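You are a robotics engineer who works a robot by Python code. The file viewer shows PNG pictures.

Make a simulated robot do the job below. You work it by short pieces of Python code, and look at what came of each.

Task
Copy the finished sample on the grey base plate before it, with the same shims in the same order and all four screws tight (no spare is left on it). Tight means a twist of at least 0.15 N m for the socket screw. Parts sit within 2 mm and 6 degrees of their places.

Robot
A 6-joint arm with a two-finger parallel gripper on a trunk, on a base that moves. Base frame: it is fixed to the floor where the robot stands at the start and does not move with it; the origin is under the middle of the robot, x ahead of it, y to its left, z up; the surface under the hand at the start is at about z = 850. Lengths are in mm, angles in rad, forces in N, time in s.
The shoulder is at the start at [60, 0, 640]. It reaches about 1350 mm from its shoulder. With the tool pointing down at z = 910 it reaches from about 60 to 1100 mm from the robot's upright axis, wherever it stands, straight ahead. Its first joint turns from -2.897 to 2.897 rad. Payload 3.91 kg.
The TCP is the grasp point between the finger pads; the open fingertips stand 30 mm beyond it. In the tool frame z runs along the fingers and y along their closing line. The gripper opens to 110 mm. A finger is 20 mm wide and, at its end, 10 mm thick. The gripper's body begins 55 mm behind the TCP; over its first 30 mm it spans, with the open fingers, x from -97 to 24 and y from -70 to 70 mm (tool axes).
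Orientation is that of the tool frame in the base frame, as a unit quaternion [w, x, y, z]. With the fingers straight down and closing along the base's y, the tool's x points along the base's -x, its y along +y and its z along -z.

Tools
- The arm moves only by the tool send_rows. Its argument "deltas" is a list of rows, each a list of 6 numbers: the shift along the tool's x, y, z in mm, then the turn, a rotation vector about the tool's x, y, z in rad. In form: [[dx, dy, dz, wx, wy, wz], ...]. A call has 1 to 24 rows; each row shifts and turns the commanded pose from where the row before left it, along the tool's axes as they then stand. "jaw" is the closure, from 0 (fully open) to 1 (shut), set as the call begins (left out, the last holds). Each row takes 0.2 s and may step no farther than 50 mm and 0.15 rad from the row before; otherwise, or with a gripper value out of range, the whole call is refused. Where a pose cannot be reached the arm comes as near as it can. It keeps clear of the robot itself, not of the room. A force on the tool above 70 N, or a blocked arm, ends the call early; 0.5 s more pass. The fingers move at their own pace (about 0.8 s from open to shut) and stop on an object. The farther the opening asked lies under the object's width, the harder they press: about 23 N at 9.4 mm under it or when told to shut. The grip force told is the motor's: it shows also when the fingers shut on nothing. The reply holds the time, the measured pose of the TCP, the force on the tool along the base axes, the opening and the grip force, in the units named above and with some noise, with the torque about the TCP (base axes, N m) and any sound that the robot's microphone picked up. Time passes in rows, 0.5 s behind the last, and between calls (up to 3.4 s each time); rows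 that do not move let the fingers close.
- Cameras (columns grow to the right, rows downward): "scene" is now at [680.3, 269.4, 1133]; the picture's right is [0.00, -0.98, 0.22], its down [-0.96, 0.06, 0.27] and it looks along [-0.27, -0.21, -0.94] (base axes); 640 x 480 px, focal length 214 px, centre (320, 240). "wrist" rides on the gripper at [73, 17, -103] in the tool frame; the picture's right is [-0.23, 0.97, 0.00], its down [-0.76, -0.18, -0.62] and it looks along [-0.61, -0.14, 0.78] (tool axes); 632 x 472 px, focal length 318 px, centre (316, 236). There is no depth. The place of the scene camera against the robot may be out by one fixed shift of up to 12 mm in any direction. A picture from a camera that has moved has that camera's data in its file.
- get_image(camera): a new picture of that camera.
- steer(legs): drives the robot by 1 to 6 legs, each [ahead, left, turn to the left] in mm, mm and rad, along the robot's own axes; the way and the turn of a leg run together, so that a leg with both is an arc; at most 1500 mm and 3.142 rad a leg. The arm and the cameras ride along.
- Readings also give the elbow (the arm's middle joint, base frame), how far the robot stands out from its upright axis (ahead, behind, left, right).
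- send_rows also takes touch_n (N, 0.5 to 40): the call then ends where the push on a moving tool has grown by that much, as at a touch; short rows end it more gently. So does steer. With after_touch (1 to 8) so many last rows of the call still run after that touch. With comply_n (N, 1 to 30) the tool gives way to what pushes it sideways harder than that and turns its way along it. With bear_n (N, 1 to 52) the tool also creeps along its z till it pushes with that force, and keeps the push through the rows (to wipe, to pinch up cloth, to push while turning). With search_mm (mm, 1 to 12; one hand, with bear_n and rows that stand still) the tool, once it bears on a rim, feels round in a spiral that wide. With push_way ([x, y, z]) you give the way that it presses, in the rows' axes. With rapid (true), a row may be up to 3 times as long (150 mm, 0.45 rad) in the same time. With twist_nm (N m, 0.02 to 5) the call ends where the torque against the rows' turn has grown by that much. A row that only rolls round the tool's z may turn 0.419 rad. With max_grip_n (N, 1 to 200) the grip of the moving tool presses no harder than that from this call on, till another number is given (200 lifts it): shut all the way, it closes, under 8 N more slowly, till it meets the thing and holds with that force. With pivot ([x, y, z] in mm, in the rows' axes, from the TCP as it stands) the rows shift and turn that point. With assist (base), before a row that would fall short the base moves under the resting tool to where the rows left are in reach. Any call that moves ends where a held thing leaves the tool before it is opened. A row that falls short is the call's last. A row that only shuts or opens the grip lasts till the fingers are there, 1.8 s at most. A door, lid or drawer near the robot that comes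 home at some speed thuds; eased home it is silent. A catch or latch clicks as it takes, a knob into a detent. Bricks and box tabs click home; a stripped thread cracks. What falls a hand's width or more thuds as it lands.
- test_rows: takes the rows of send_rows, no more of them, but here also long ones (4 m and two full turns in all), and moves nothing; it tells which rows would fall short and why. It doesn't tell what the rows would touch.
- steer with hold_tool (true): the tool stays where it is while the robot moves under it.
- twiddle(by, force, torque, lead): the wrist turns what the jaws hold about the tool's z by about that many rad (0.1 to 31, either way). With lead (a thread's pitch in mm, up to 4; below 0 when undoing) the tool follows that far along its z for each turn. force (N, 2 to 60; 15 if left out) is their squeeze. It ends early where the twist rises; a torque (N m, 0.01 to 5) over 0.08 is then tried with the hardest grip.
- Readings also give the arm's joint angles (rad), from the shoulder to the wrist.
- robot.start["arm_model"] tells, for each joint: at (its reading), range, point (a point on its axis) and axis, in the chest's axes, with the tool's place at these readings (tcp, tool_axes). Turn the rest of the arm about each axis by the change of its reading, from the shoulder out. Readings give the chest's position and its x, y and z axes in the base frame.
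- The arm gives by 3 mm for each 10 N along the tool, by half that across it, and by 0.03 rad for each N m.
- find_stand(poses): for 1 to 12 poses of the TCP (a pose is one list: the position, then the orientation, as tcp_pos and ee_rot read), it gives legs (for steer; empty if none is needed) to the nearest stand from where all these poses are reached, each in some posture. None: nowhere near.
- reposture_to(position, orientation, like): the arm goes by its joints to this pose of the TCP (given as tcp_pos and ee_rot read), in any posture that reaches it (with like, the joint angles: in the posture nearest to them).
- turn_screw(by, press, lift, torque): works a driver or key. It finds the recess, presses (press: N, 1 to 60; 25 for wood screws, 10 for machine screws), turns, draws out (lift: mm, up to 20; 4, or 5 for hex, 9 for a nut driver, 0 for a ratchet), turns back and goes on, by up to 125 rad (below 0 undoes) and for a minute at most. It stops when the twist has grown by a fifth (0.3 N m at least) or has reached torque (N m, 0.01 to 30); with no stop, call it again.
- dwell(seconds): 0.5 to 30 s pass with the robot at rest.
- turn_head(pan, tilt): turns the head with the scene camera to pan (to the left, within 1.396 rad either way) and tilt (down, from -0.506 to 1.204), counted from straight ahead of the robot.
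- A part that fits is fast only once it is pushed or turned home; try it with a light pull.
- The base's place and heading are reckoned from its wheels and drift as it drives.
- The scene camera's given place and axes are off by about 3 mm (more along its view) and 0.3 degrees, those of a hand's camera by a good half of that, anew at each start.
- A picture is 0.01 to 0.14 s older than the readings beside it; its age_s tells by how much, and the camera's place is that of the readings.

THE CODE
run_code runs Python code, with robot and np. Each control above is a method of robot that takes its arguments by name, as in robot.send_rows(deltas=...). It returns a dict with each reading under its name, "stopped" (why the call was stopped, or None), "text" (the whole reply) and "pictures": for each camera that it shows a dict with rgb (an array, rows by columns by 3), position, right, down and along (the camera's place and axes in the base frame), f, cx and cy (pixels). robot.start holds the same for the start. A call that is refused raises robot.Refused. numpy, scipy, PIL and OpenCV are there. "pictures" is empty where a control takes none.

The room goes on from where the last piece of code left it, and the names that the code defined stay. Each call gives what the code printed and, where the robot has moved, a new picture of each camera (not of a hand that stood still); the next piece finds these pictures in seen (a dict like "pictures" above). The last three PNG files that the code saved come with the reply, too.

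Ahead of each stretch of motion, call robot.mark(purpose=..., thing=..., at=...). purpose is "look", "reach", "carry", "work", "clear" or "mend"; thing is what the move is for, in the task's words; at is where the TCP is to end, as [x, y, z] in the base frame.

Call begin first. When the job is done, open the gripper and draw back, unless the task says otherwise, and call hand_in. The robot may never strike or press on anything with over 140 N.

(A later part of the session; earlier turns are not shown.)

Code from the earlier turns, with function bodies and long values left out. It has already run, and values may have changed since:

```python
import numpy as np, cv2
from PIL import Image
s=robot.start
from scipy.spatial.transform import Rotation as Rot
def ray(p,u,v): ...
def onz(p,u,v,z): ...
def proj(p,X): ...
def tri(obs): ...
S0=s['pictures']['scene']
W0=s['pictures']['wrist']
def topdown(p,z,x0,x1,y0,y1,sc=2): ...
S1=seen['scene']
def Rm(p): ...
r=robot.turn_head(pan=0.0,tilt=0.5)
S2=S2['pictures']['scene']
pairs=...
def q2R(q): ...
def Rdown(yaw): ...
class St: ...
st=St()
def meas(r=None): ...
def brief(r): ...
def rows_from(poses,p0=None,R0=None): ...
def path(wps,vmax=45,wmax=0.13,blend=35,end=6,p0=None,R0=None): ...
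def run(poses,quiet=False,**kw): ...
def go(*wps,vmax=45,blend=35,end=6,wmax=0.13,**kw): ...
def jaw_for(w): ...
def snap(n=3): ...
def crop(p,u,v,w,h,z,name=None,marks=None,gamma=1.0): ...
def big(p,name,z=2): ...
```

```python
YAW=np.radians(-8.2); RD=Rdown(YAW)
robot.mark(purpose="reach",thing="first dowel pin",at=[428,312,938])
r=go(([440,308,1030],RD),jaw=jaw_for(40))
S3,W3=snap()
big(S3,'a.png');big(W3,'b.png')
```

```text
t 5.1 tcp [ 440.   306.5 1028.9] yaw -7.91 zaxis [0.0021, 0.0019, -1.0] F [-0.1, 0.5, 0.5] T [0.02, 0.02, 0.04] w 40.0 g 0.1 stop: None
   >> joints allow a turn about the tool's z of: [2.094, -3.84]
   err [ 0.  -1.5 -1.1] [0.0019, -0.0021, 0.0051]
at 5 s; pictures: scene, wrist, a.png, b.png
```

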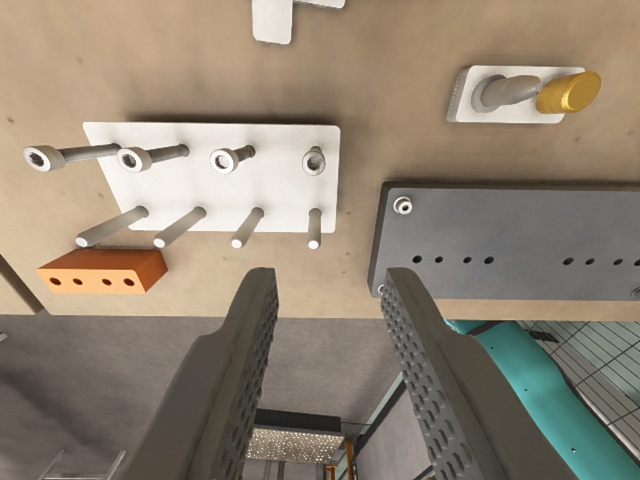

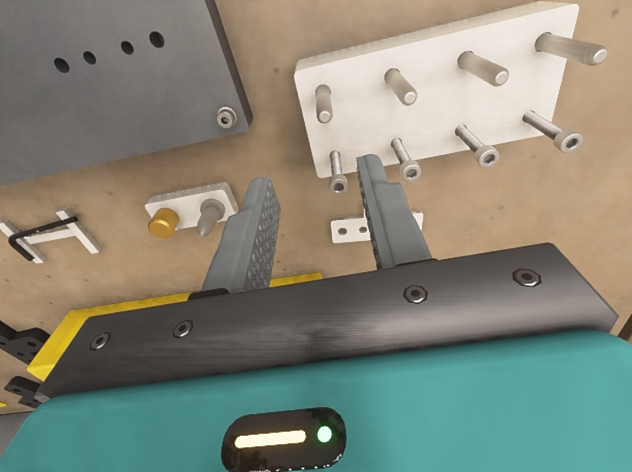

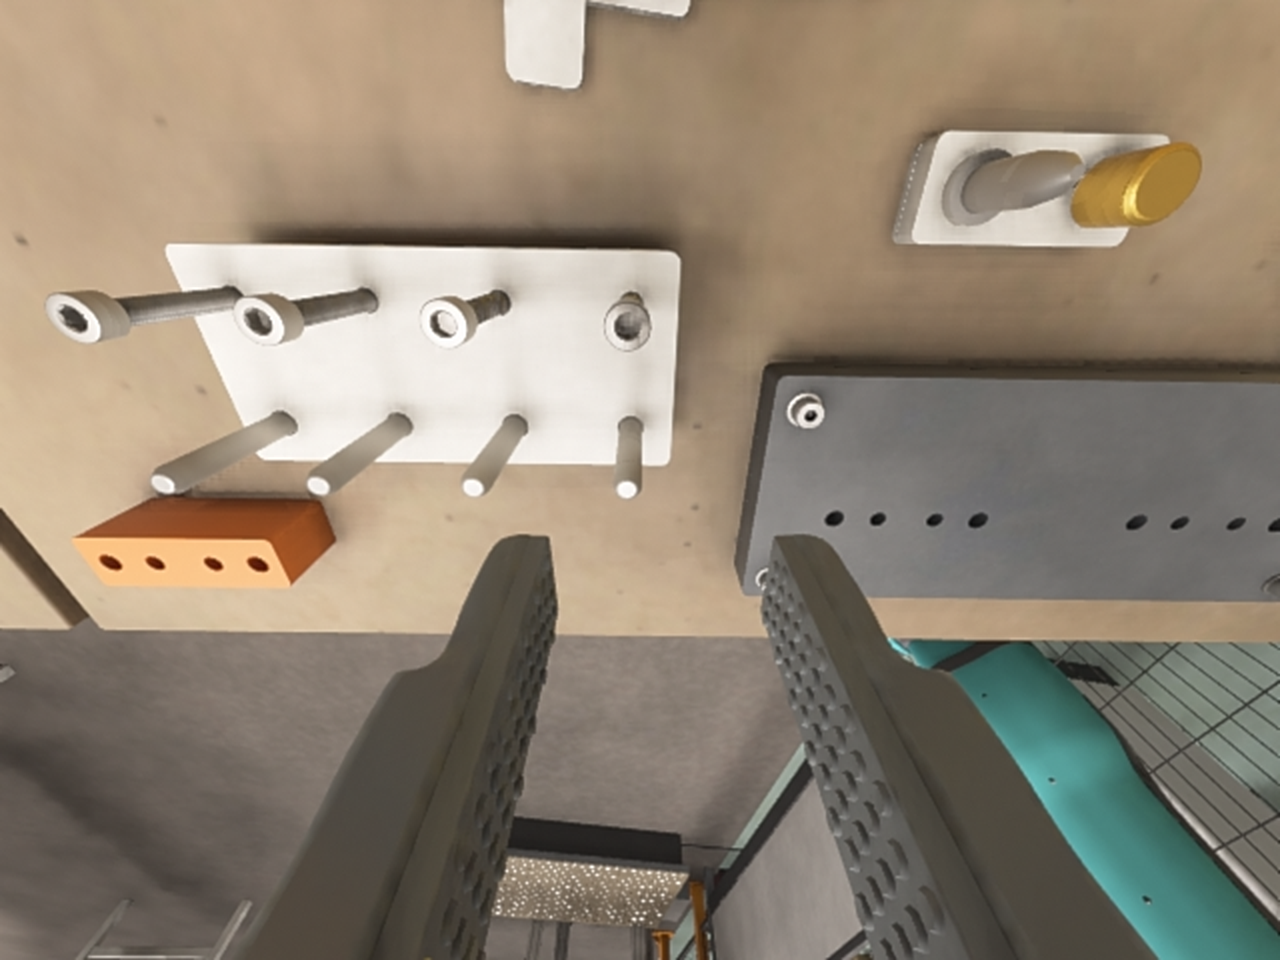

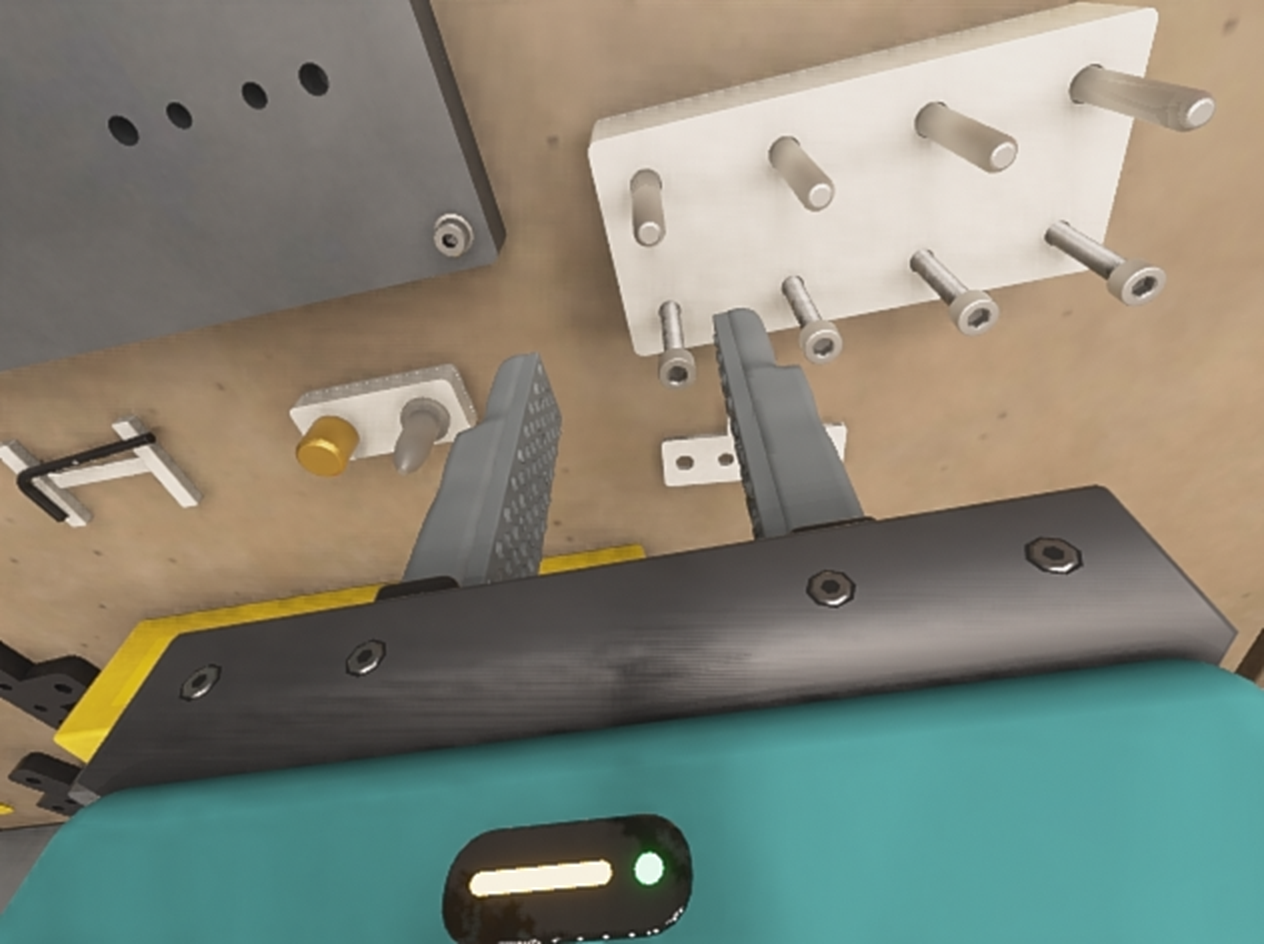

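```python
np.set_printoptions(precision=4)
for i in range(3):
    g=robot.get_image(camera='wrist'); p=g['pictures']['wrist']; print(p['position'],p['along'],p['right'],p['age_s'])
print(g['text'],g['taken'])
for p in (S3,W3):
    print(p['R'].T@(p['position']-p['tcp']),(p['R'].T@Rm(p)).T)
np.set_printoptions(precision=2)
a=crop(S3,330,280,160,90,8,'a.png',gamma=0.7)
a=crop(W3,320,185,160,90,8,'b.png',gamma=0.8)
a=crop(S2,320,300,380,120,4,'c.png',gamma=0.7)
```

```text
[ 370.5  332.3 1131.1] [ 0.5833 -0.2236 -0.7809] [0.3597 0.9331 0.0015] 0.047
[ 370.5  332.3 1131.1] [ 0.5833 -0.2236 -0.7809] [0.3597 0.9331 0.0015] 0.047
[ 370.5  332.3 1131.1] [ 0.5833 -0.2236 -0.7809] [0.3597 0.9331 0.0015] 0.047
taken 
[-58.4866  -0.5029 -28.4926] [[-0.0003 -1.     -0.0007]
 [ 0.8778  0.0001 -0.4789]
 [ 0.4789 -0.0007  0.8778]]
[  72.1995   16.2081 -102.2999] [[-0.2279  0.9737  0.001 ]
 [-0.7613 -0.1775 -0.6237]
 [-0.6071 -0.1429  0.7817]]
crop a.png u0 250 v0 235 z 8
crop b.png u0 240 v0 140 z 8
crop c.png u0 130 v0 240 z 4
at 5 s; pictures: a.png, b.png, c.png
```

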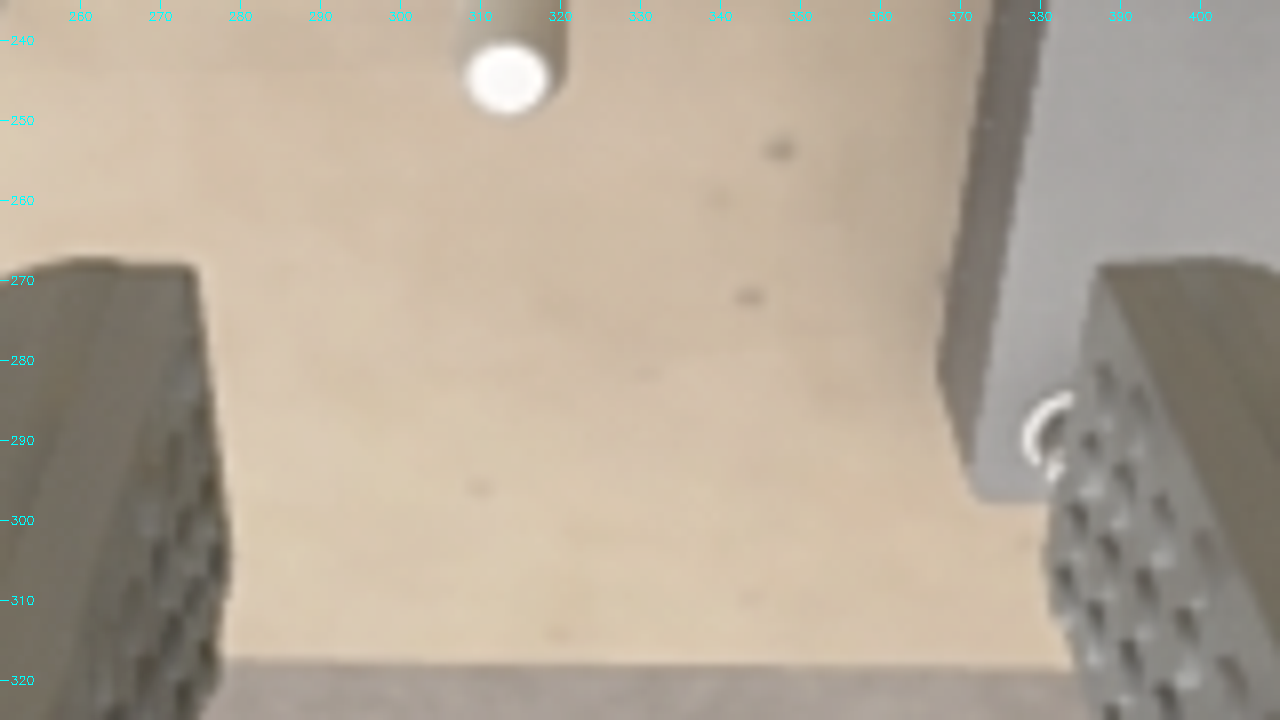

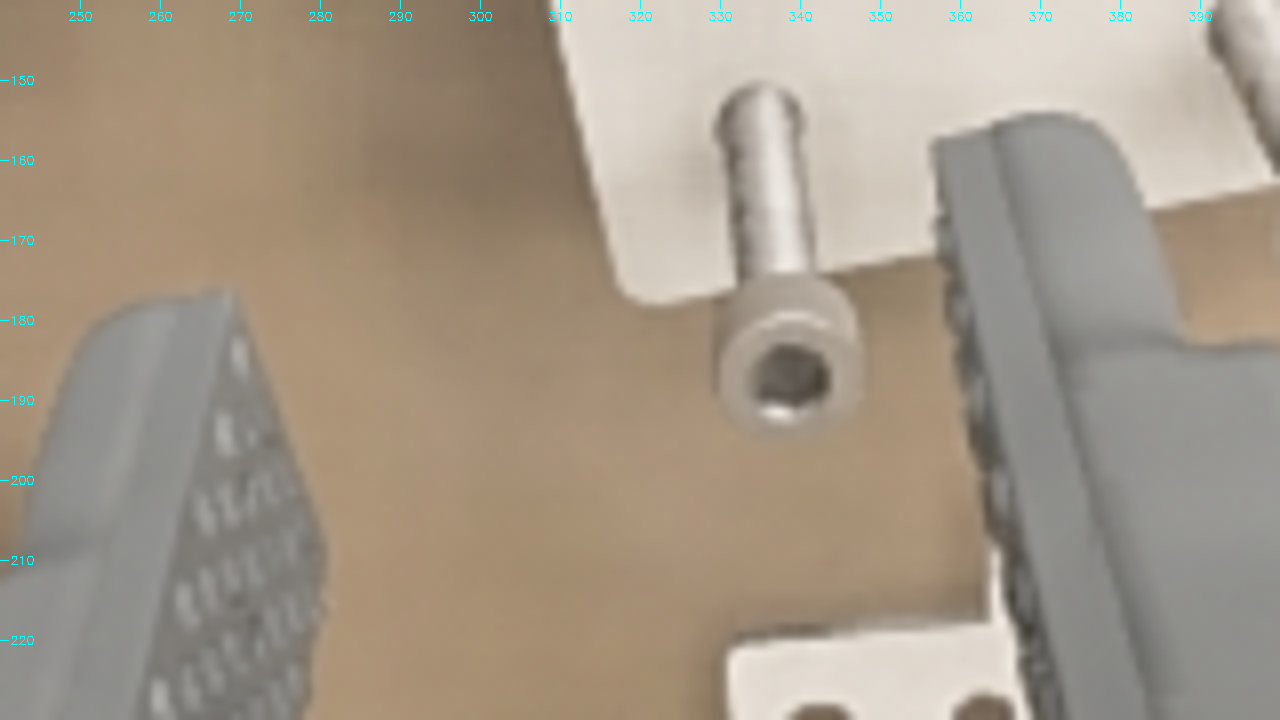

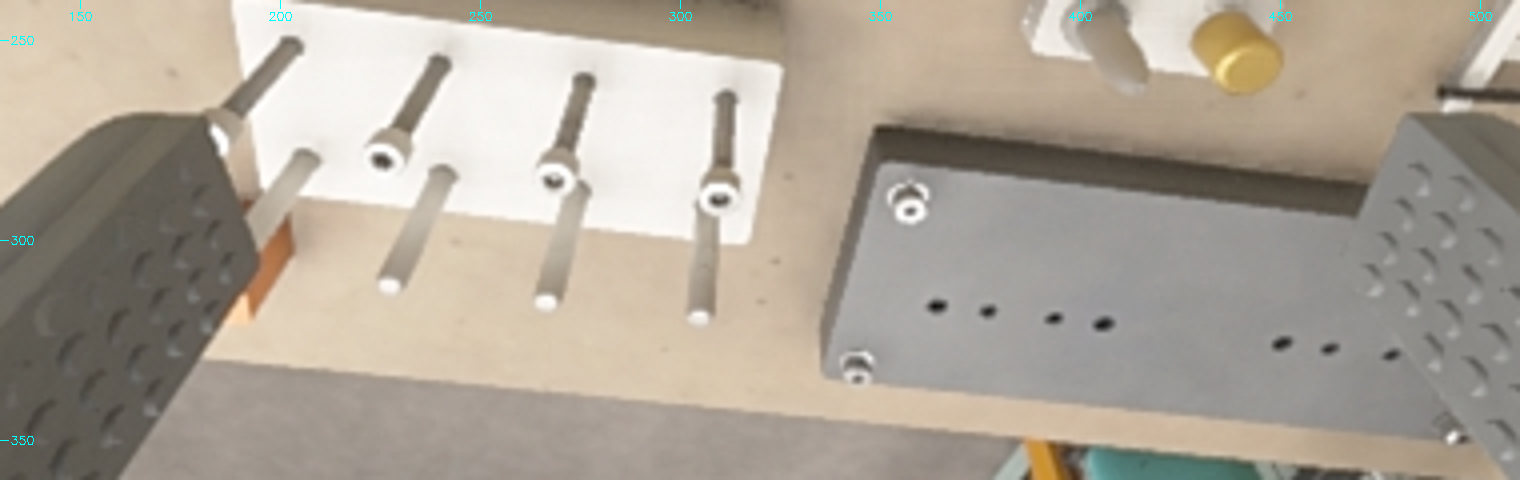

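```python
from scipy.optimize import least_squares
from scipy import ndimage as ndi
def blob(p,u,v,rad=9,dark=True,ch=None,up=6):
    """sub-pixel centre of a dark/bright blob near (u,v); returns u,v,(major,minor diameters)"""
    g=p['rgb'].astype(float); g=g.mean(2) if ch is None else g@np.array(ch,float)
    u0=int(u-rad);v0=int(v-rad);n=2*rad+1
    g=np.pad(g,40,mode='edge')[v0+40:v0+n+40,u0+40:u0+n+40]
    g=cv2.resize(g,None,fx=up,fy=up,interpolation=cv2.INTER_CUBIC)
    if not dark: g=-g
    cu,cv=int((u-u0)*up),int((v-v0)*up)
    inn=np.percentile(g[max(cv-2*up,0):cv+2*up,max(cu-2*up,0):cu+2*up],30)
    bg=np.median(np.r_[g[0],g[-1],g[:,0],g[:,-1]])
    m=g<(inn+bg)/2
    lab,_=ndi.label(m); w=lab[max(cv-2*up,0):cv+2*up,max(cu-2*up,0):cu+2*up]; w=w[w>0]
    m=ndi.binary_fill_holes(lab==np.bincount(w).argmax())
    ys,xs=np.nonzero(m); C=np.cov(np.stack([xs,ys]))/up**2
    return u0+(xs.mean()+.5)/up, v0+(ys.mean()+.5)/up, 4*np.sqrt(np.linalg.eigvalsh(C))[::-1]
for p,rr in((S0,s),(W0,s),(S1,s),(S2,s)): p['tcp'],p['R']=meas(rr)
for p in(S0,S1,S2):p['cam']='scene'
W0['cam']='wrist'
OBS=[]
def ob(name,p,u,v,mode='dark',rad=8,sig=0.3,**k):
    if mode: 
        U,V,d=blob(p,u,v,rad,mode=='dark',**k)
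        if np.hypot(U-u,V-v)>2: print('moved',name,u,v,U,V,d)
        u,v=U,V
    OBS.append((name,p,u,v,sig))
for p,z,pts in((S0,3,[(620,723),(679,734),(750,746),(802,755)]),(W0,2,[(758,131),(713,129),(654,127),(608,125)]),(S1,3,[(401,910),(477,916),(565,923),(628,928)]),(S2,3,[(818,508),(870,522),(937,540),(987,553)])):
    for i,(u,v) in enumerate(pts): ob('ws%d'%(i+1),p,u/z,v/z,rad=8)
ob('ws4',W3,685/2,462/2);ob('ws3',W3,726/2,459/2,rad=6)
for p,z,pts in((S0,3,{1:(954,1155),2:(994,1151),3:(1045,1147),4:(1084,1143),7:(1286,1127),8:(1316,1125)}),(S1,3,{1:(808,1393),2:(857,1379),5:(1096,1307),6:(1128,1297),7:(1169,1283),8:(1199,1274)}),
  (S2,3,{1:(1093,949),2:(1131,953),3:(1180,959),4:(1217,963),5:(1351,977),6:(1387,981)}),(S3,2,{1:(834,518),2:(877,519),3:(934,520),4:(978,520),5:(1136,522),6:(1179,522),7:(1236,523)}),(W3,2,{1:(313,78),2:(254,95),3:(179,115),4:(123,130)})):
    for i,(u,v) in pts.items(): ob('h%d'%i,p,u/z,v/z,rad=12 if p is W3 else 7)
for p,z,pts in((S0,3,{2:(430,1254),3:(593,1237),4:(738,1222)}),(S2,3,{2:(682,935),3:(800,946),4:(914,958)}),(S3,2,{1:(163,484),2:(319,486),3:(473,487),4:(626,489)})):
    for i,(u,v) in pts.items(): ob('d%d'%i,p,u/z,v/z,'bright',rad=8,ch=[0,0,1],sig=0.4)
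for i,(u,v) in {1:(1200,111),2:(1004,155),3:(820,195),4:(650,233)}.items(): ob('d%d'%i,W3,u/2,v/2,None,sig=0.5)
ob('bolt',S3,810/2,414/2,None,sig=.6);ob('bolt',W3,451/2,239/2,None,sig=.6);ob('bolt',S2,1072/3,877/3,None,sig=.6)
ob('sbolt',S0,1092/3,612/3,None,sig=.6);ob('sbolt',W0,463/2,409/2,None,sig=.6);ob('sbolt',S2,1388/3,350/3,None,sig=.6);ob('sbolt',S1,908/3,789/3,None,sig=.6)
for i,(a,b) in {1:((73,317),(1142,286)),2:((258,320),(977,316)),3:((443,323),(822,346)),4:((627,325),(677,374))}.items():
    ob('s%d'%i,S3,a[0]/2,a[1]/2,None,sig=.6);ob('s%d'%i,W3,b[0]/2,b[1]/2,None,sig=.6)
FING=[(S3,40,-1,1,274.5,268.2),(S3,40,1,1,279,305.5),(S3,40,-1,-1,387.2,268),(S3,40,1,-1,380.5,305.5),
(S2,110,-1,1,181.8,269),(S2,110,1,1,194.5,306),(S2,110,-1,-1,481.5,268.3),(S2,110,1,-1,467.5,305),
(W3,40,1,-1,269,176.2),(W3,40,-1,-1,281,209),(W3,40,1,1,356.3,157.3),(W0,110,1,-1,201,191),(W0,110,-1,-1,217,223),(W0,110,1,1,434.5,141),(W0,110,-1,1,434.5,179)]
CAL={'scene':np.zeros(6),'wrist':np.zeros(6)}
def cal(p,c=None,dp=None):
    c=CAL[p['cam']] if c is None else c
    M=Rm(p); q=dict(p)
    pos=p['position']+M@c[:3]; M=M@Rot.from_rotvec(c[3:]).as_matrix()
    if dp is not None:
        Rr=Rot.from_rotvec(dp[3:]).as_matrix(); pos=p['tcp']+dp[:3]+Rr@(pos-p['tcp']);M=Rr@M
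    q['position']=pos;q['right'],q['down'],q['along']=M.T
    return q
def bundle(OBS,FING,verbose=True):
    names=sorted(set(o[0] for o in OBS)); X0=[]
    names=[n for n in names if sum(o[0]==n for o in OBS)>1]; O=[o for o in OBS if o[0] in names]
    for n in names: X0.append(tri([(cal(o[1]),o[2],o[3]) for o in O if o[0]==n])[0])
    keys=sorted(set(tuple(np.round(o[1]['tcp'],-1)) for o in O)); K=len(keys)
    pics={id(o[1]):o[1] for o in O}
    def f(x,show=False):
        c={'scene':x[:6],'wrist':x[6:12]};fz,fx,fy=x[12:15];dp=x[15:15+6*K].reshape(K,6);X=x[15+6*K:].reshape(-1,3)
        cp={i:cal(p,c[p['cam']],dp[keys.index(tuple(np.round(p['tcp'],-1)))]) for i,p in pics.items()}
        res=[]
        for n,p,u,v,sg in O:
            e=proj(cp[id(p)],X[names.index(n)])-[u,v];res+=list(e/sg)
            if show and np.abs(e).max()>0.8: print('  res',n,p['cam'],p['tcp'],e)
        for p,w,sx,sy,u,v in FING:
            e=proj(cal(p,c[p['cam']]),p['tcp']+p['R']@[sx*fx,sy*(w/2+fy),fz])-[u,v];res+=list(e/0.8)
            if show: print('  fing',p['cam'],w,sx,sy,e)
        res+=list(x[:3]/8)+list(x[3:6]/0.006)+list(x[6:9]/2)+list(x[9:12]/0.004)+[(fz-30)/0.5,(fx-10)/1.5,fy/0.7]
        res+=list((dp/[.3,.3,.3,.001,.001,.001]).ravel())
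        return np.array(res)
    x0=np.r_[CAL['scene'],CAL['wrist'],30,10,0,np.zeros(6*K),np.ravel(X0)]
    sol=least_squares(f,x0,loss='soft_l1',x_scale='jac');x=sol.x
    f(x,verbose)
    print('cost',sol.cost,len(sol.fun),'scene',np.round(x[:6],4).tolist(),'wrist',np.round(x[6:12],4).tolist(),'finger',x[12:15])
    for k,d in zip(keys,x[15:15+6*K].reshape(K,6)): print(' pose',np.array(k),d[:3],d[3:]*1000)
    return x,dict(zip(names,x[15+6*K:].reshape(-1,3)))
x,PT=bundle(OBS,FING)
for k,v in PT.items(): print(k,v)
```

```text
res sbolt scene [ 598.9  292.5 1106.3] [-0.83  1.25]
  fing scene 40 -1 1 [ 0.14 -0.59]
  fing scene 40 1 1 [ 0.33 -0.76]
  fing scene 40 -1 -1 [-0.33 -0.08]
  fing scene 40 1 -1 [-0.5  -0.39]
  fing scene 110 -1 1 [-1.74  0.15]
  fing scene 110 1 1 [0.2  0.51]
  fing scene 110 -1 -1 [3.01 1.76]
  fing scene 110 1 -1 [-0.24  2.61]
  fing wrist 40 1 -1 [-0.57 -0.98]
  fing wrist 40 -1 -1 [-0.82 -1.26]
  fing wrist 40 1 1 [-0.77 -0.89]
  fing wrist 110 1 -1 [1.25 1.06]
  fing wrist 110 -1 -1 [ 1.19 -0.55]
  fing wrist 110 1 1 [0.37 1.02]
  fing wrist 110 -1 1 [0.26 0.18]
cost 35.578077310500056 209 scene [-4.1006, 3.0887, -3.2732, -0.0052, -0.0059, -0.0022] wrist [-0.2872, -0.6537, -3.1319, -0.0005, 0.0074, 0.0028] finger [32.3   9.52  0.96]
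 pose [ 440.  310. 1030.] [-0.06  0.04  0.27] [-0.1   0.01 -0.07]
 pose [ 600.  290. 1110.] [ 0.06 -0.04 -0.27] [ 0.03 -0.46  0.13]
bolt [422.11 238.92 882.61]
d1 [451.36 464.75 942.75]
d2 [443.85 415.51 942.56]
d3 [436.28 366.3  942.24]
d4 [428.89 317.17 942.06]
h1 [358.75 220.46 874.71]
h2 [355.33 197.88 874.59]
h3 [350.71 168.44 874.52]
h4 [347.21 145.81 874.32]
h5 [334.33  63.2  873.68]
h6 [330.76  40.48 873.46]
h7 [326.33  11.13 873.33]
h8 [321.76 -12.36 872.29]
s1 [501.37 457.31 940.39]
s2 [493.71 408.21 939.84]
s3 [486.05 358.62 939.76]
s4 [478.64 309.27 939.36]
sbolt [658.14 201.52 970.84]
ws1 [602.06 357.71 854.66]
ws2 [596.12 335.73 854.44]
ws3 [588.49 307.12 854.12]
ws4 [582.65 285.11 853.94]
at 5 s; pictures: none, as the robot has not moved
```

```python
CAL['scene']=x[:6].copy();CAL['wrist']=x[6:12].copy()
r=go(([429,317.5,982],RD),jaw=jaw_for(24))
S4,W4=snap()
for p,n in((S4,'a.png'),(W4,'b.png')):
    q=cal(p)
    crop(p,320,240 if p is S4 else 170,300,230,4,n,marks=[proj(q,v) for v in PT.values()]+[proj(q,p['tcp']+p['R']@[sx*9.5,sy*(r['width']/2+1),32.3]) for sx in(1,-1) for sy in (1,-1)])
```

```text
t 6.3 tcp [427.8 316.3 984.1] yaw -8.38 zaxis [-0.002, 0.0001, -1.0] F [-0.5, 0.7, -0.3] T [-0.02, -0.02, 0.02] w 24.5 g 0.1 stop: None
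   >> joints allow a turn about the tool's z of: [2.094, -3.84]
   err [-1.2 -1.2  2.1] [0.0001, 0.002, -0.0031]
crop a.png u0 170 v0 125 z 4
crop b.png u0 170 v0 55 z 4
at 6 s; pictures: scene, wrist, a.png, b.png
```

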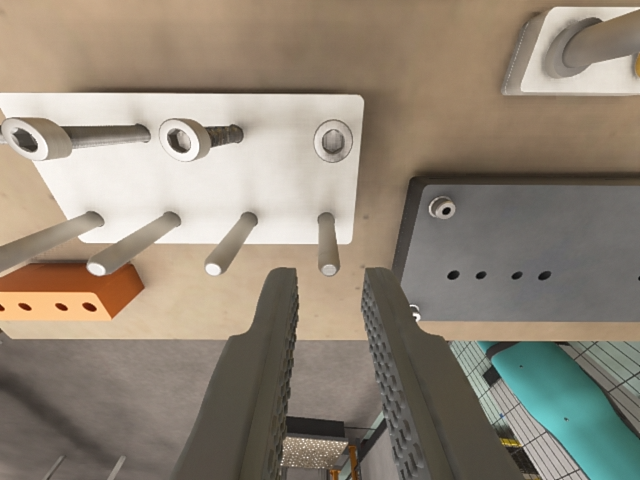

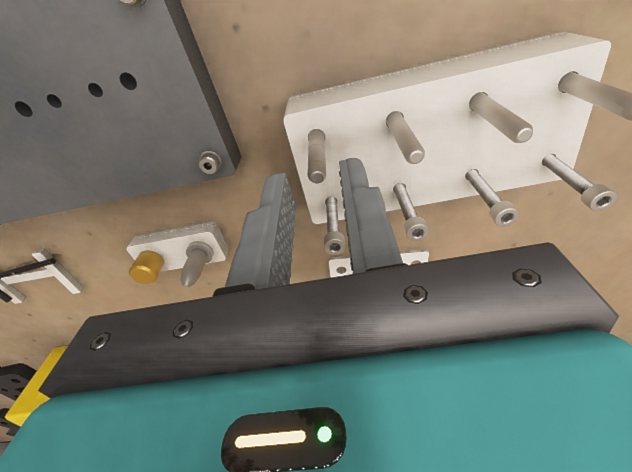

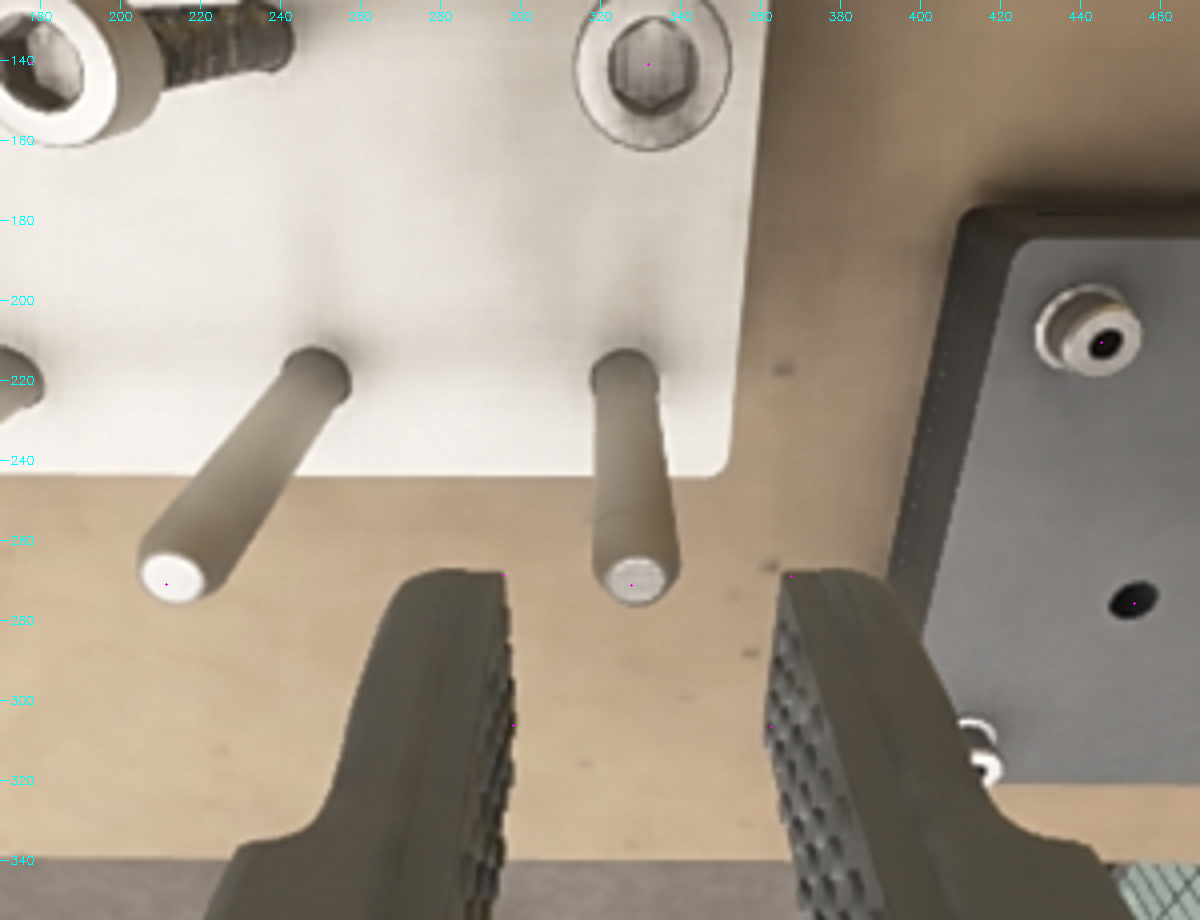

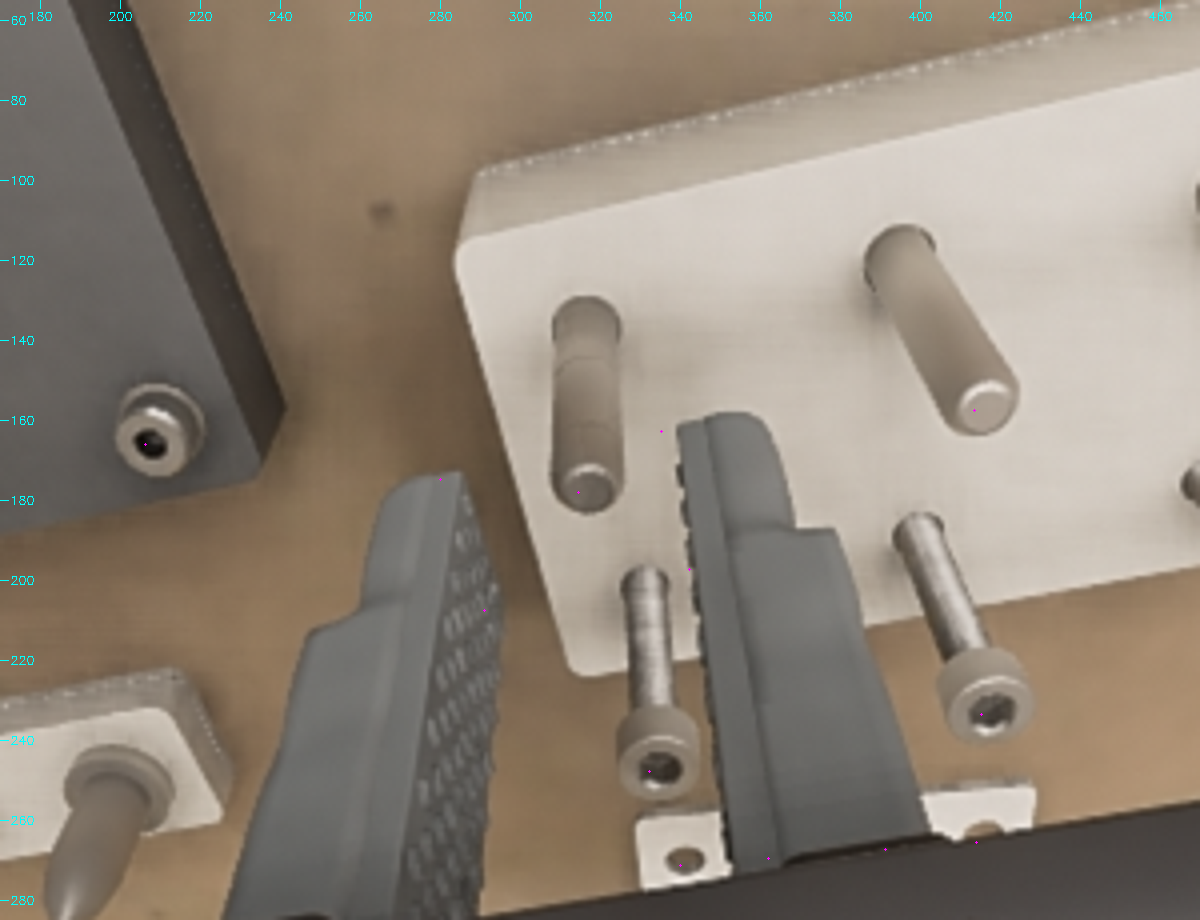

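```python
np.set_printoptions(precision=4)
W2=r2=None
for n,p in (('W0',W0),('W3',W3),('W4',W4),('Wr',dict(r['pictures']['wrist'],tcp=W4['tcp'],R=W4['R'])) if r['pictures'] else ('W4',W4),('S2',S2),('S3',S3),('S4',S4)):
    print(n,p['R'].T@(p['position']-p['tcp']),Rot.from_matrix(p['R'].T@Rm(p)).as_rotvec())
for a,b in((S2,seen and W0),(S3,W3),(S4,W4)):
    print(Rm(b).T@(a['position']-b['position']),Rot.from_matrix(Rm(b).T@Rm(a)).as_rotvec())
print(r['ee_rot'],r['pictures'].keys())
g=robot.get_image(camera='wrist')['pictures']['wrist'];print(g['position'],W4['position'],seen['wrist']['position'])
np.set_printoptions(precision=2)
```

```text
W0 [  73.3      15.496  -102.0312] [-0.4784 -0.6023  1.7238]
W3 [  72.1995   16.2081 -102.2999] [-0.4777 -0.6041  1.7237]
W4 [  72.7851   17.9039 -100.6576] [-0.4806 -0.6042  1.724 ]
W4 [  72.7851   17.9039 -100.6576] [-0.4806 -0.6042  1.724 ]
S2 [-58.4     -0.2542 -27.0995] [-0.3923  0.3924 -1.5349]
S3 [-58.4866  -0.5029 -28.4926] [-0.3909  0.3921 -1.5352]
S4 [-57.9015  -0.265  -27.4155] [-0.3895  0.3882 -1.5354]
[ 14.5718  56.4344 140.7595] [ 0.0282 -1.6124  2.426 ]
[ 13.5808  56.4252 139.4202] [ 0.0297 -1.6113  2.4258]
[ 12.0077  56.8047 139.2979] [ 0.0296 -1.61    2.4275]
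[-0.001, 0.073, 0.997, 0.0] dict_keys([])
[ 358.6  344.6 1084.9] [ 358.6  344.6 1084.9] [ 358.6  344.6 1084.9]
at 6 s; pictures: none, as the robot has not moved
```

```python
# add observations of stop 4
def pred(p,X): return proj(cal(p),X)
for n,rad in (('h1',10),('h2',9),('h3',9),('h4',10)):
    ob(n,S4,*pred(S4,PT[n]),rad=rad); ob(n,W4,*(pred(W4,PT[n])+[2,-1]),rad=13)
ob('d4',S4,328.9,269.8,None,sig=.4);ob('d3',S4,213.0,269.3,None,sig=.4);ob('d4',W4,317.1,176.5,None,sig=.4);ob('d3',W4,415.9,156.5,None,sig=.4)
ob('s4',S4,333,141.3,None,sig=.6);ob('s4',W4,334.8,246.7,None,sig=.6);ob('s3',W4,417.7,232.4,None,sig=.6)
ob('bolt',S4,445.8,210.3,None,sig=.6);ob('bolt',W4,207.7,165.4,None,sig=.6);ob('ws4',W4,341.2,269.8,rad=7)
FING+=[(S4,24.5,-1,1,295.7,268.2),(S4,24.5,1,1,298.5,305.5),(S4,24.5,-1,-1,365.3,267.7),(S4,24.5,1,-1,361,305.5),(W4,24.5,1,-1,285.3,172.8),(W4,24.5,-1,-1,296.3,207),(W4,24.5,1,1,339,161)]
for p in(S0,S1,S2,W0):p['stop']=0
for p in(S3,W3):p['stop']=1
for p in(S4,W4):p['stop']=2
for p in(S2,S3,S4):p['mount']='scene'
for p in(W0,W3,W4):p['mount']='wrist'
S0['mount']='s0';S1['mount']='s1'
def nominal(p): return np.r_[p['R'].T@(p['position']-p['tcp']),Rot.from_matrix(p['R'].T@Rm(p)).as_rotvec()]
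NOM={'scene':np.mean([nominal(p) for p in(S2,S3,S4)],0),'wrist':np.mean([nominal(p) for p in(W0,W3,W4)],0),'s0':nominal(S0),'s1':nominal(S1)}
MNT={k:np.zeros(6) for k in NOM}; FS={'scene':1.0,'wrist':1.0}
def cal(p,c=None,dp=None,fs=None,pose=None):
    m=p.get('mount',p['cam']); c=MNT[m] if c is None else c
    tcp,R=pose if pose is not None else (p['tcp'],p['R'])
    if dp is not None: tcp=tcp+dp[:3];R=Rot.from_rotvec(dp[3:]).as_matrix()@R
    M=Rot.from_rotvec(c[3:]).as_matrix()@Rot.from_rotvec(NOM[m][3:]).as_matrix()
    q=dict(p);q['position']=tcp+R@(NOM[m][:3]+c[:3]);q['right'],q['down'],q['along']=(R@M).T
    q['f']=p['f']*(FS[p['cam']] if fs is None else fs)
    return q
def tool(p,**k): return cal(p,pose=(np.zeros(3),np.eye(3)),**k)
def bundle(OBS,FING,verbose=True,extra=None,fsig=0.002):
    names=sorted(set(o[0] for o in OBS))
    names=[n for n in names if sum(o[0]==n for o in OBS)>1]; O=[o for o in OBS if o[0] in names]
    X0=[tri([(cal(o[1]),o[2],o[3]) for o in O if o[0]==n])[0] for n in names]
    keys=sorted(set(o[1]['stop'] for o in O)); K=len(keys); mk=list(NOM)
    pics={id(o[1]):o[1] for o in O}; pics.update({id(o[0]):o[0] for o in FING})
    grp={i:[o for o in O if id(o[1])==i] for i in pics}
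    idx={i:[names.index(o[0]) for o in g] for i,g in grp.items()}; uv={i:np.array([o[2:5] for o in g]) for i,g in grp.items()}
    def f(x,show=False):
        c=dict(zip(mk,x[:24].reshape(4,6)));fx,fy,f1,f2=x[24:28];fs={'scene':1+f1,'wrist':1+f2};dp=x[28:28+6*K].reshape(K,6);X=x[28+6*K:].reshape(-1,3)
        res=[]
        for i,p in pics.items():
            if not grp[i]: continue
            e=proj(cal(p,c[p['mount']],dp[keys.index(p['stop'])],fs[p['cam']]),X[idx[i]])-uv[i][:,:2];res+=list((e/uv[i][:,2:]).ravel())
            if show:
                for o,ee in zip(grp[i],e):
                    if np.abs(ee).max()>0.8: print('  res',o[0],p['mount'],p['stop'],ee)
        tc={m:tool(p,c=c[m],fs=fs[m]) for m,p in(('scene',S3),('wrist',W3))}
        for p,w,sx,sy,u,v in FING:
            e=proj(tc[p['mount']],[sx*fx,sy*(w/2+fy),30])-[u,v];res+=list(e/0.8)
            if show: print('  fing',p['cam'],w,sx,sy,e)
        res+=list(x[:3]/8)+list(x[3:6]/0.006)+list(x[6:9]/2)+list(x[9:12]/0.004)+[(fx-10)/1.5,fy/1.,f1/fsig,f2/fsig]
        for m in('s0','s1'): res+=list((c[m]-c['scene'])/[1,1,1,.003,.003,.003])
        res+=list((dp/[.7,.7,.7,.002,.002,.002]).ravel())
        if extra: res+=extra(dict(zip(names,X)))
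        return np.array(res)
    x0=np.r_[np.ravel([MNT[m] for m in mk]),10,0,0,0,np.zeros(6*K),np.ravel(X0)]
    sol=least_squares(f,x0,loss='huber',f_scale=2.5,x_scale='jac');x=sol.x
    f(x,verbose)
    print('cost',sol.cost,len(sol.fun),'scene',np.round(x[:6],4).tolist(),'wrist',np.round(x[6:12],4).tolist(),'finger',np.round(x[24:28],4).tolist())
    for k,d in zip(keys,x[28:28+6*K].reshape(K,6)): print(' pose',k,d[:3],d[3:]*1000)
    return x,dict(zip(names,x[28+6*K:].reshape(-1,3)))
x,PT=bundle(OBS,FING,fsig=0.02)
for k,v in PT.items(): print(k,v)
```

```text
fing scene 40 -1 1 [ 0.34 -0.02]
  fing scene 40 1 1 [0.64 0.23]
  fing scene 40 -1 -1 [-0.09  0.02]
  fing scene 40 1 -1 [-0.23  0.12]
  fing scene 110 -1 1 [-1.77 -0.68]
  fing scene 110 1 1 [ 0.15 -0.18]
  fing scene 110 -1 -1 [ 0.83 -0.42]
  fing scene 110 1 -1 [-1.91  0.53]
  fing wrist 40 1 -1 [0.2  0.42]
  fing wrist 40 -1 -1 [0.09 0.06]
  fing wrist 40 1 1 [-0.67  0.55]
  fing wrist 110 1 -1 [0.22 0.39]
  fing wrist 110 -1 -1 [ 0.52 -1.18]
  fing wrist 110 1 1 [ 0.02 -0.29]
  fing wrist 110 -1 1 [-0.05 -0.71]
  fing scene 24.5 -1 1 [ 0.16 -0.05]
  fing scene 24.5 1 1 [-0.02  0.21]
  fing scene 24.5 -1 -1 [0.76 0.35]
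  fing scene 24.5 1 -1 [0.4  0.14]
  fing wrist 24.5 1 -1 [-0.43  0.42]
  fing wrist 24.5 -1 -1 [-0.6  -0.87]
  fing wrist 24.5 1 1 [-0.1   0.48]
cost 23.473999862034596 278 scene [1.7917, 4.178, -6.4803, -0.0011, 0.0028, 0.0026] wrist [0.9904, 0.4182, -1.8906, -0.0012, -0.0038, 0.0015] finger [9.4909, 0.6797, -0.0025, -0.0137]
 pose 0 [-0.12 -0.23 -0.48] [-0.01 -0.77 -0.62]
 pose 1 [ 0.2  -0.03  0.68] [-1.21  0.86  0.55]
 pose 2 [-0.08  0.26 -0.2 ] [ 0.95 -0.65  0.4 ]
bolt [421.55 237.64 884.35]
d1 [451.59 463.7  944.18]
d2 [444.01 414.95 943.96]
d3 [436.37 365.74 943.81]
d4 [428.73 316.7  943.65]
h1 [358.02 219.43 876.33]
h2 [354.46 196.69 876.26]
h3 [349.71 167.02 876.18]
h4 [346.07 144.18 876.02]
h5 [333.27  61.49 876.09]
h6 [329.73  38.75 876.05]
h7 [324.99   8.93 875.91]
h8 [320.79 -14.36 875.35]
s1 [501.38 456.45 941.76]
s2 [493.66 407.54 941.41]
s3 [485.95 358.13 941.56]
s4 [478.3  308.87 941.54]
sbolt [658.43 199.57 972.61]
ws1 [602.81 356.83 855.66]
ws2 [596.76 334.74 855.4 ]
ws3 [588.99 305.92 855.25]
ws4 [583.04 283.76 855.07]
at 6 s; pictures: none, as the robot has not moved
```

```python
x,PT=bundle(OBS,FING,verbose=False,fsig=0.004)
def apply(x):
    for i,m in enumerate(NOM): MNT[m]=x[6*i:6*i+6].copy()
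    FS['scene']=1+x[26];FS['wrist']=1+x[27]
apply(x)
for k in('d4','h1','h4','h5','ws1'):print(k,PT[k])
def stereo(S,W,a,b): return tri([(tool(S),*a),(tool(W),*b)])
X,e=stereo(S4,W4,(328.9,269.8),(317.1,176.5));print(X,e)
tgt=st.cp+st.cR@np.array([X[0],X[1],X[2]-5])
print(tgt)
r=go((tgt,RD),vmax=20)
def grip(jaw=1.0,n=1,**kw): return run([(st.cp.copy(),st.cR.copy())]*n,jaw=jaw,**kw)
r=grip(1.0)
```

```text
cost 25.849880730645353 278 scene [1.8459, 4.1587, -6.6188, -0.0011, 0.0014, 0.0029] wrist [1.6397, 0.4503, -3.0748, -0.002, -0.0026, 0.0012] finger [9.4879, 0.6857, -0.0015, -0.0055]
 pose 0 [-0.27 -0.19 -0.52] [-0.16  0.   -0.42]
 pose 1 [ 0.25 -0.07  0.71] [-1.    0.67  0.43]
 pose 2 [ 0.02  0.26 -0.19] [ 0.9  -1.14  0.29]
d4 [428.86 316.69 943.64]
h1 [358.28 219.53 876.29]
h4 [346.43 144.49 876.07]
h5 [333.55  61.86 876.07]
ws1 [602.76 356.74 855.68]
[-1.06  0.24 40.32] [[0.0, 0.0], [0.0, -0.0]]
[430.08 317.58 946.68]
t 7.5 tcp [429.3 316.1 948.1] yaw -8.38 zaxis [-0.002, 0.0001, -1.0] F [-0.7, -0.1, -1.0] T [0.0, 0.01, 0.02] w 24.5 g 0.0 stop: None
   >> joints allow a turn about the tool's z of: [2.094, -3.84]
   err [-0.78 -1.48  1.42] [0.0001, 0.002, -0.0031]
t 8.0 tcp [429.8 314.7 948.5] yaw -8.38 zaxis [-0.002, 0.0001, -1.0] F [0.0, 1.0, 0.7] T [0.02, 0.02, -0.01] w 8.8 g 23.1 stop: None
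   >> mean force: [-0.04, 0.07, 0.61]
   >> joints allow a turn about the tool's z of: [2.094, -3.84]
   err [-0.28 -2.88  1.82] [0.0001, 0.002, -0.0031]
at 8 s; pictures: scene, wrist
```

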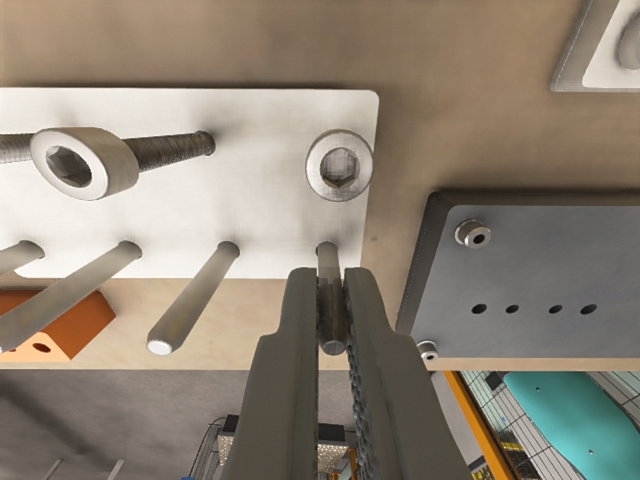

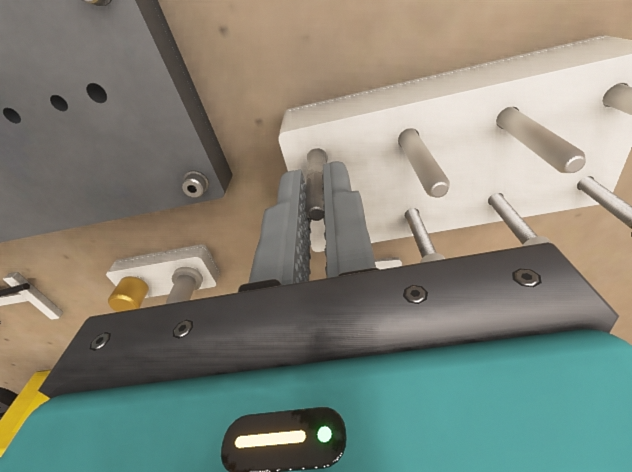

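```python
S5,W5=snap()
robot.mark(purpose="carry",thing="first dowel pin to the base plate",at=[358,220,950])
p0=st.cp.copy()
r=go((p0+[0,0,70],RD),([359.5,220.5,1012],RD),([359.5,220.5,990],RD),vmax=35,blend=22)
S6,W6=snap()
crop(S6,330,240,200,150,6,'a.png',gamma=0.8);crop(W6,320,150,200,150,6,'b.png',gamma=0.8)
```

```text
t 10.4 tcp [359.  217.7 989.3] yaw -8.38 zaxis [-0.002, 0.0001, -1.0] F [0.4, -0.2, -1.0] T [-0.02, -0.02, -0.03] w 8.8 g 23.2 stop: None
   >> joints allow a turn about the tool's z of: [2.094, -3.665]
   err [-0.5 -2.8 -0.7] [0.0001, 0.002, -0.0031]
crop a.png u0 230 v0 165 z 6
crop b.png u0 220 v0 75 z 6
at 10 s; pictures: scene, wrist, a.png, b.png
```

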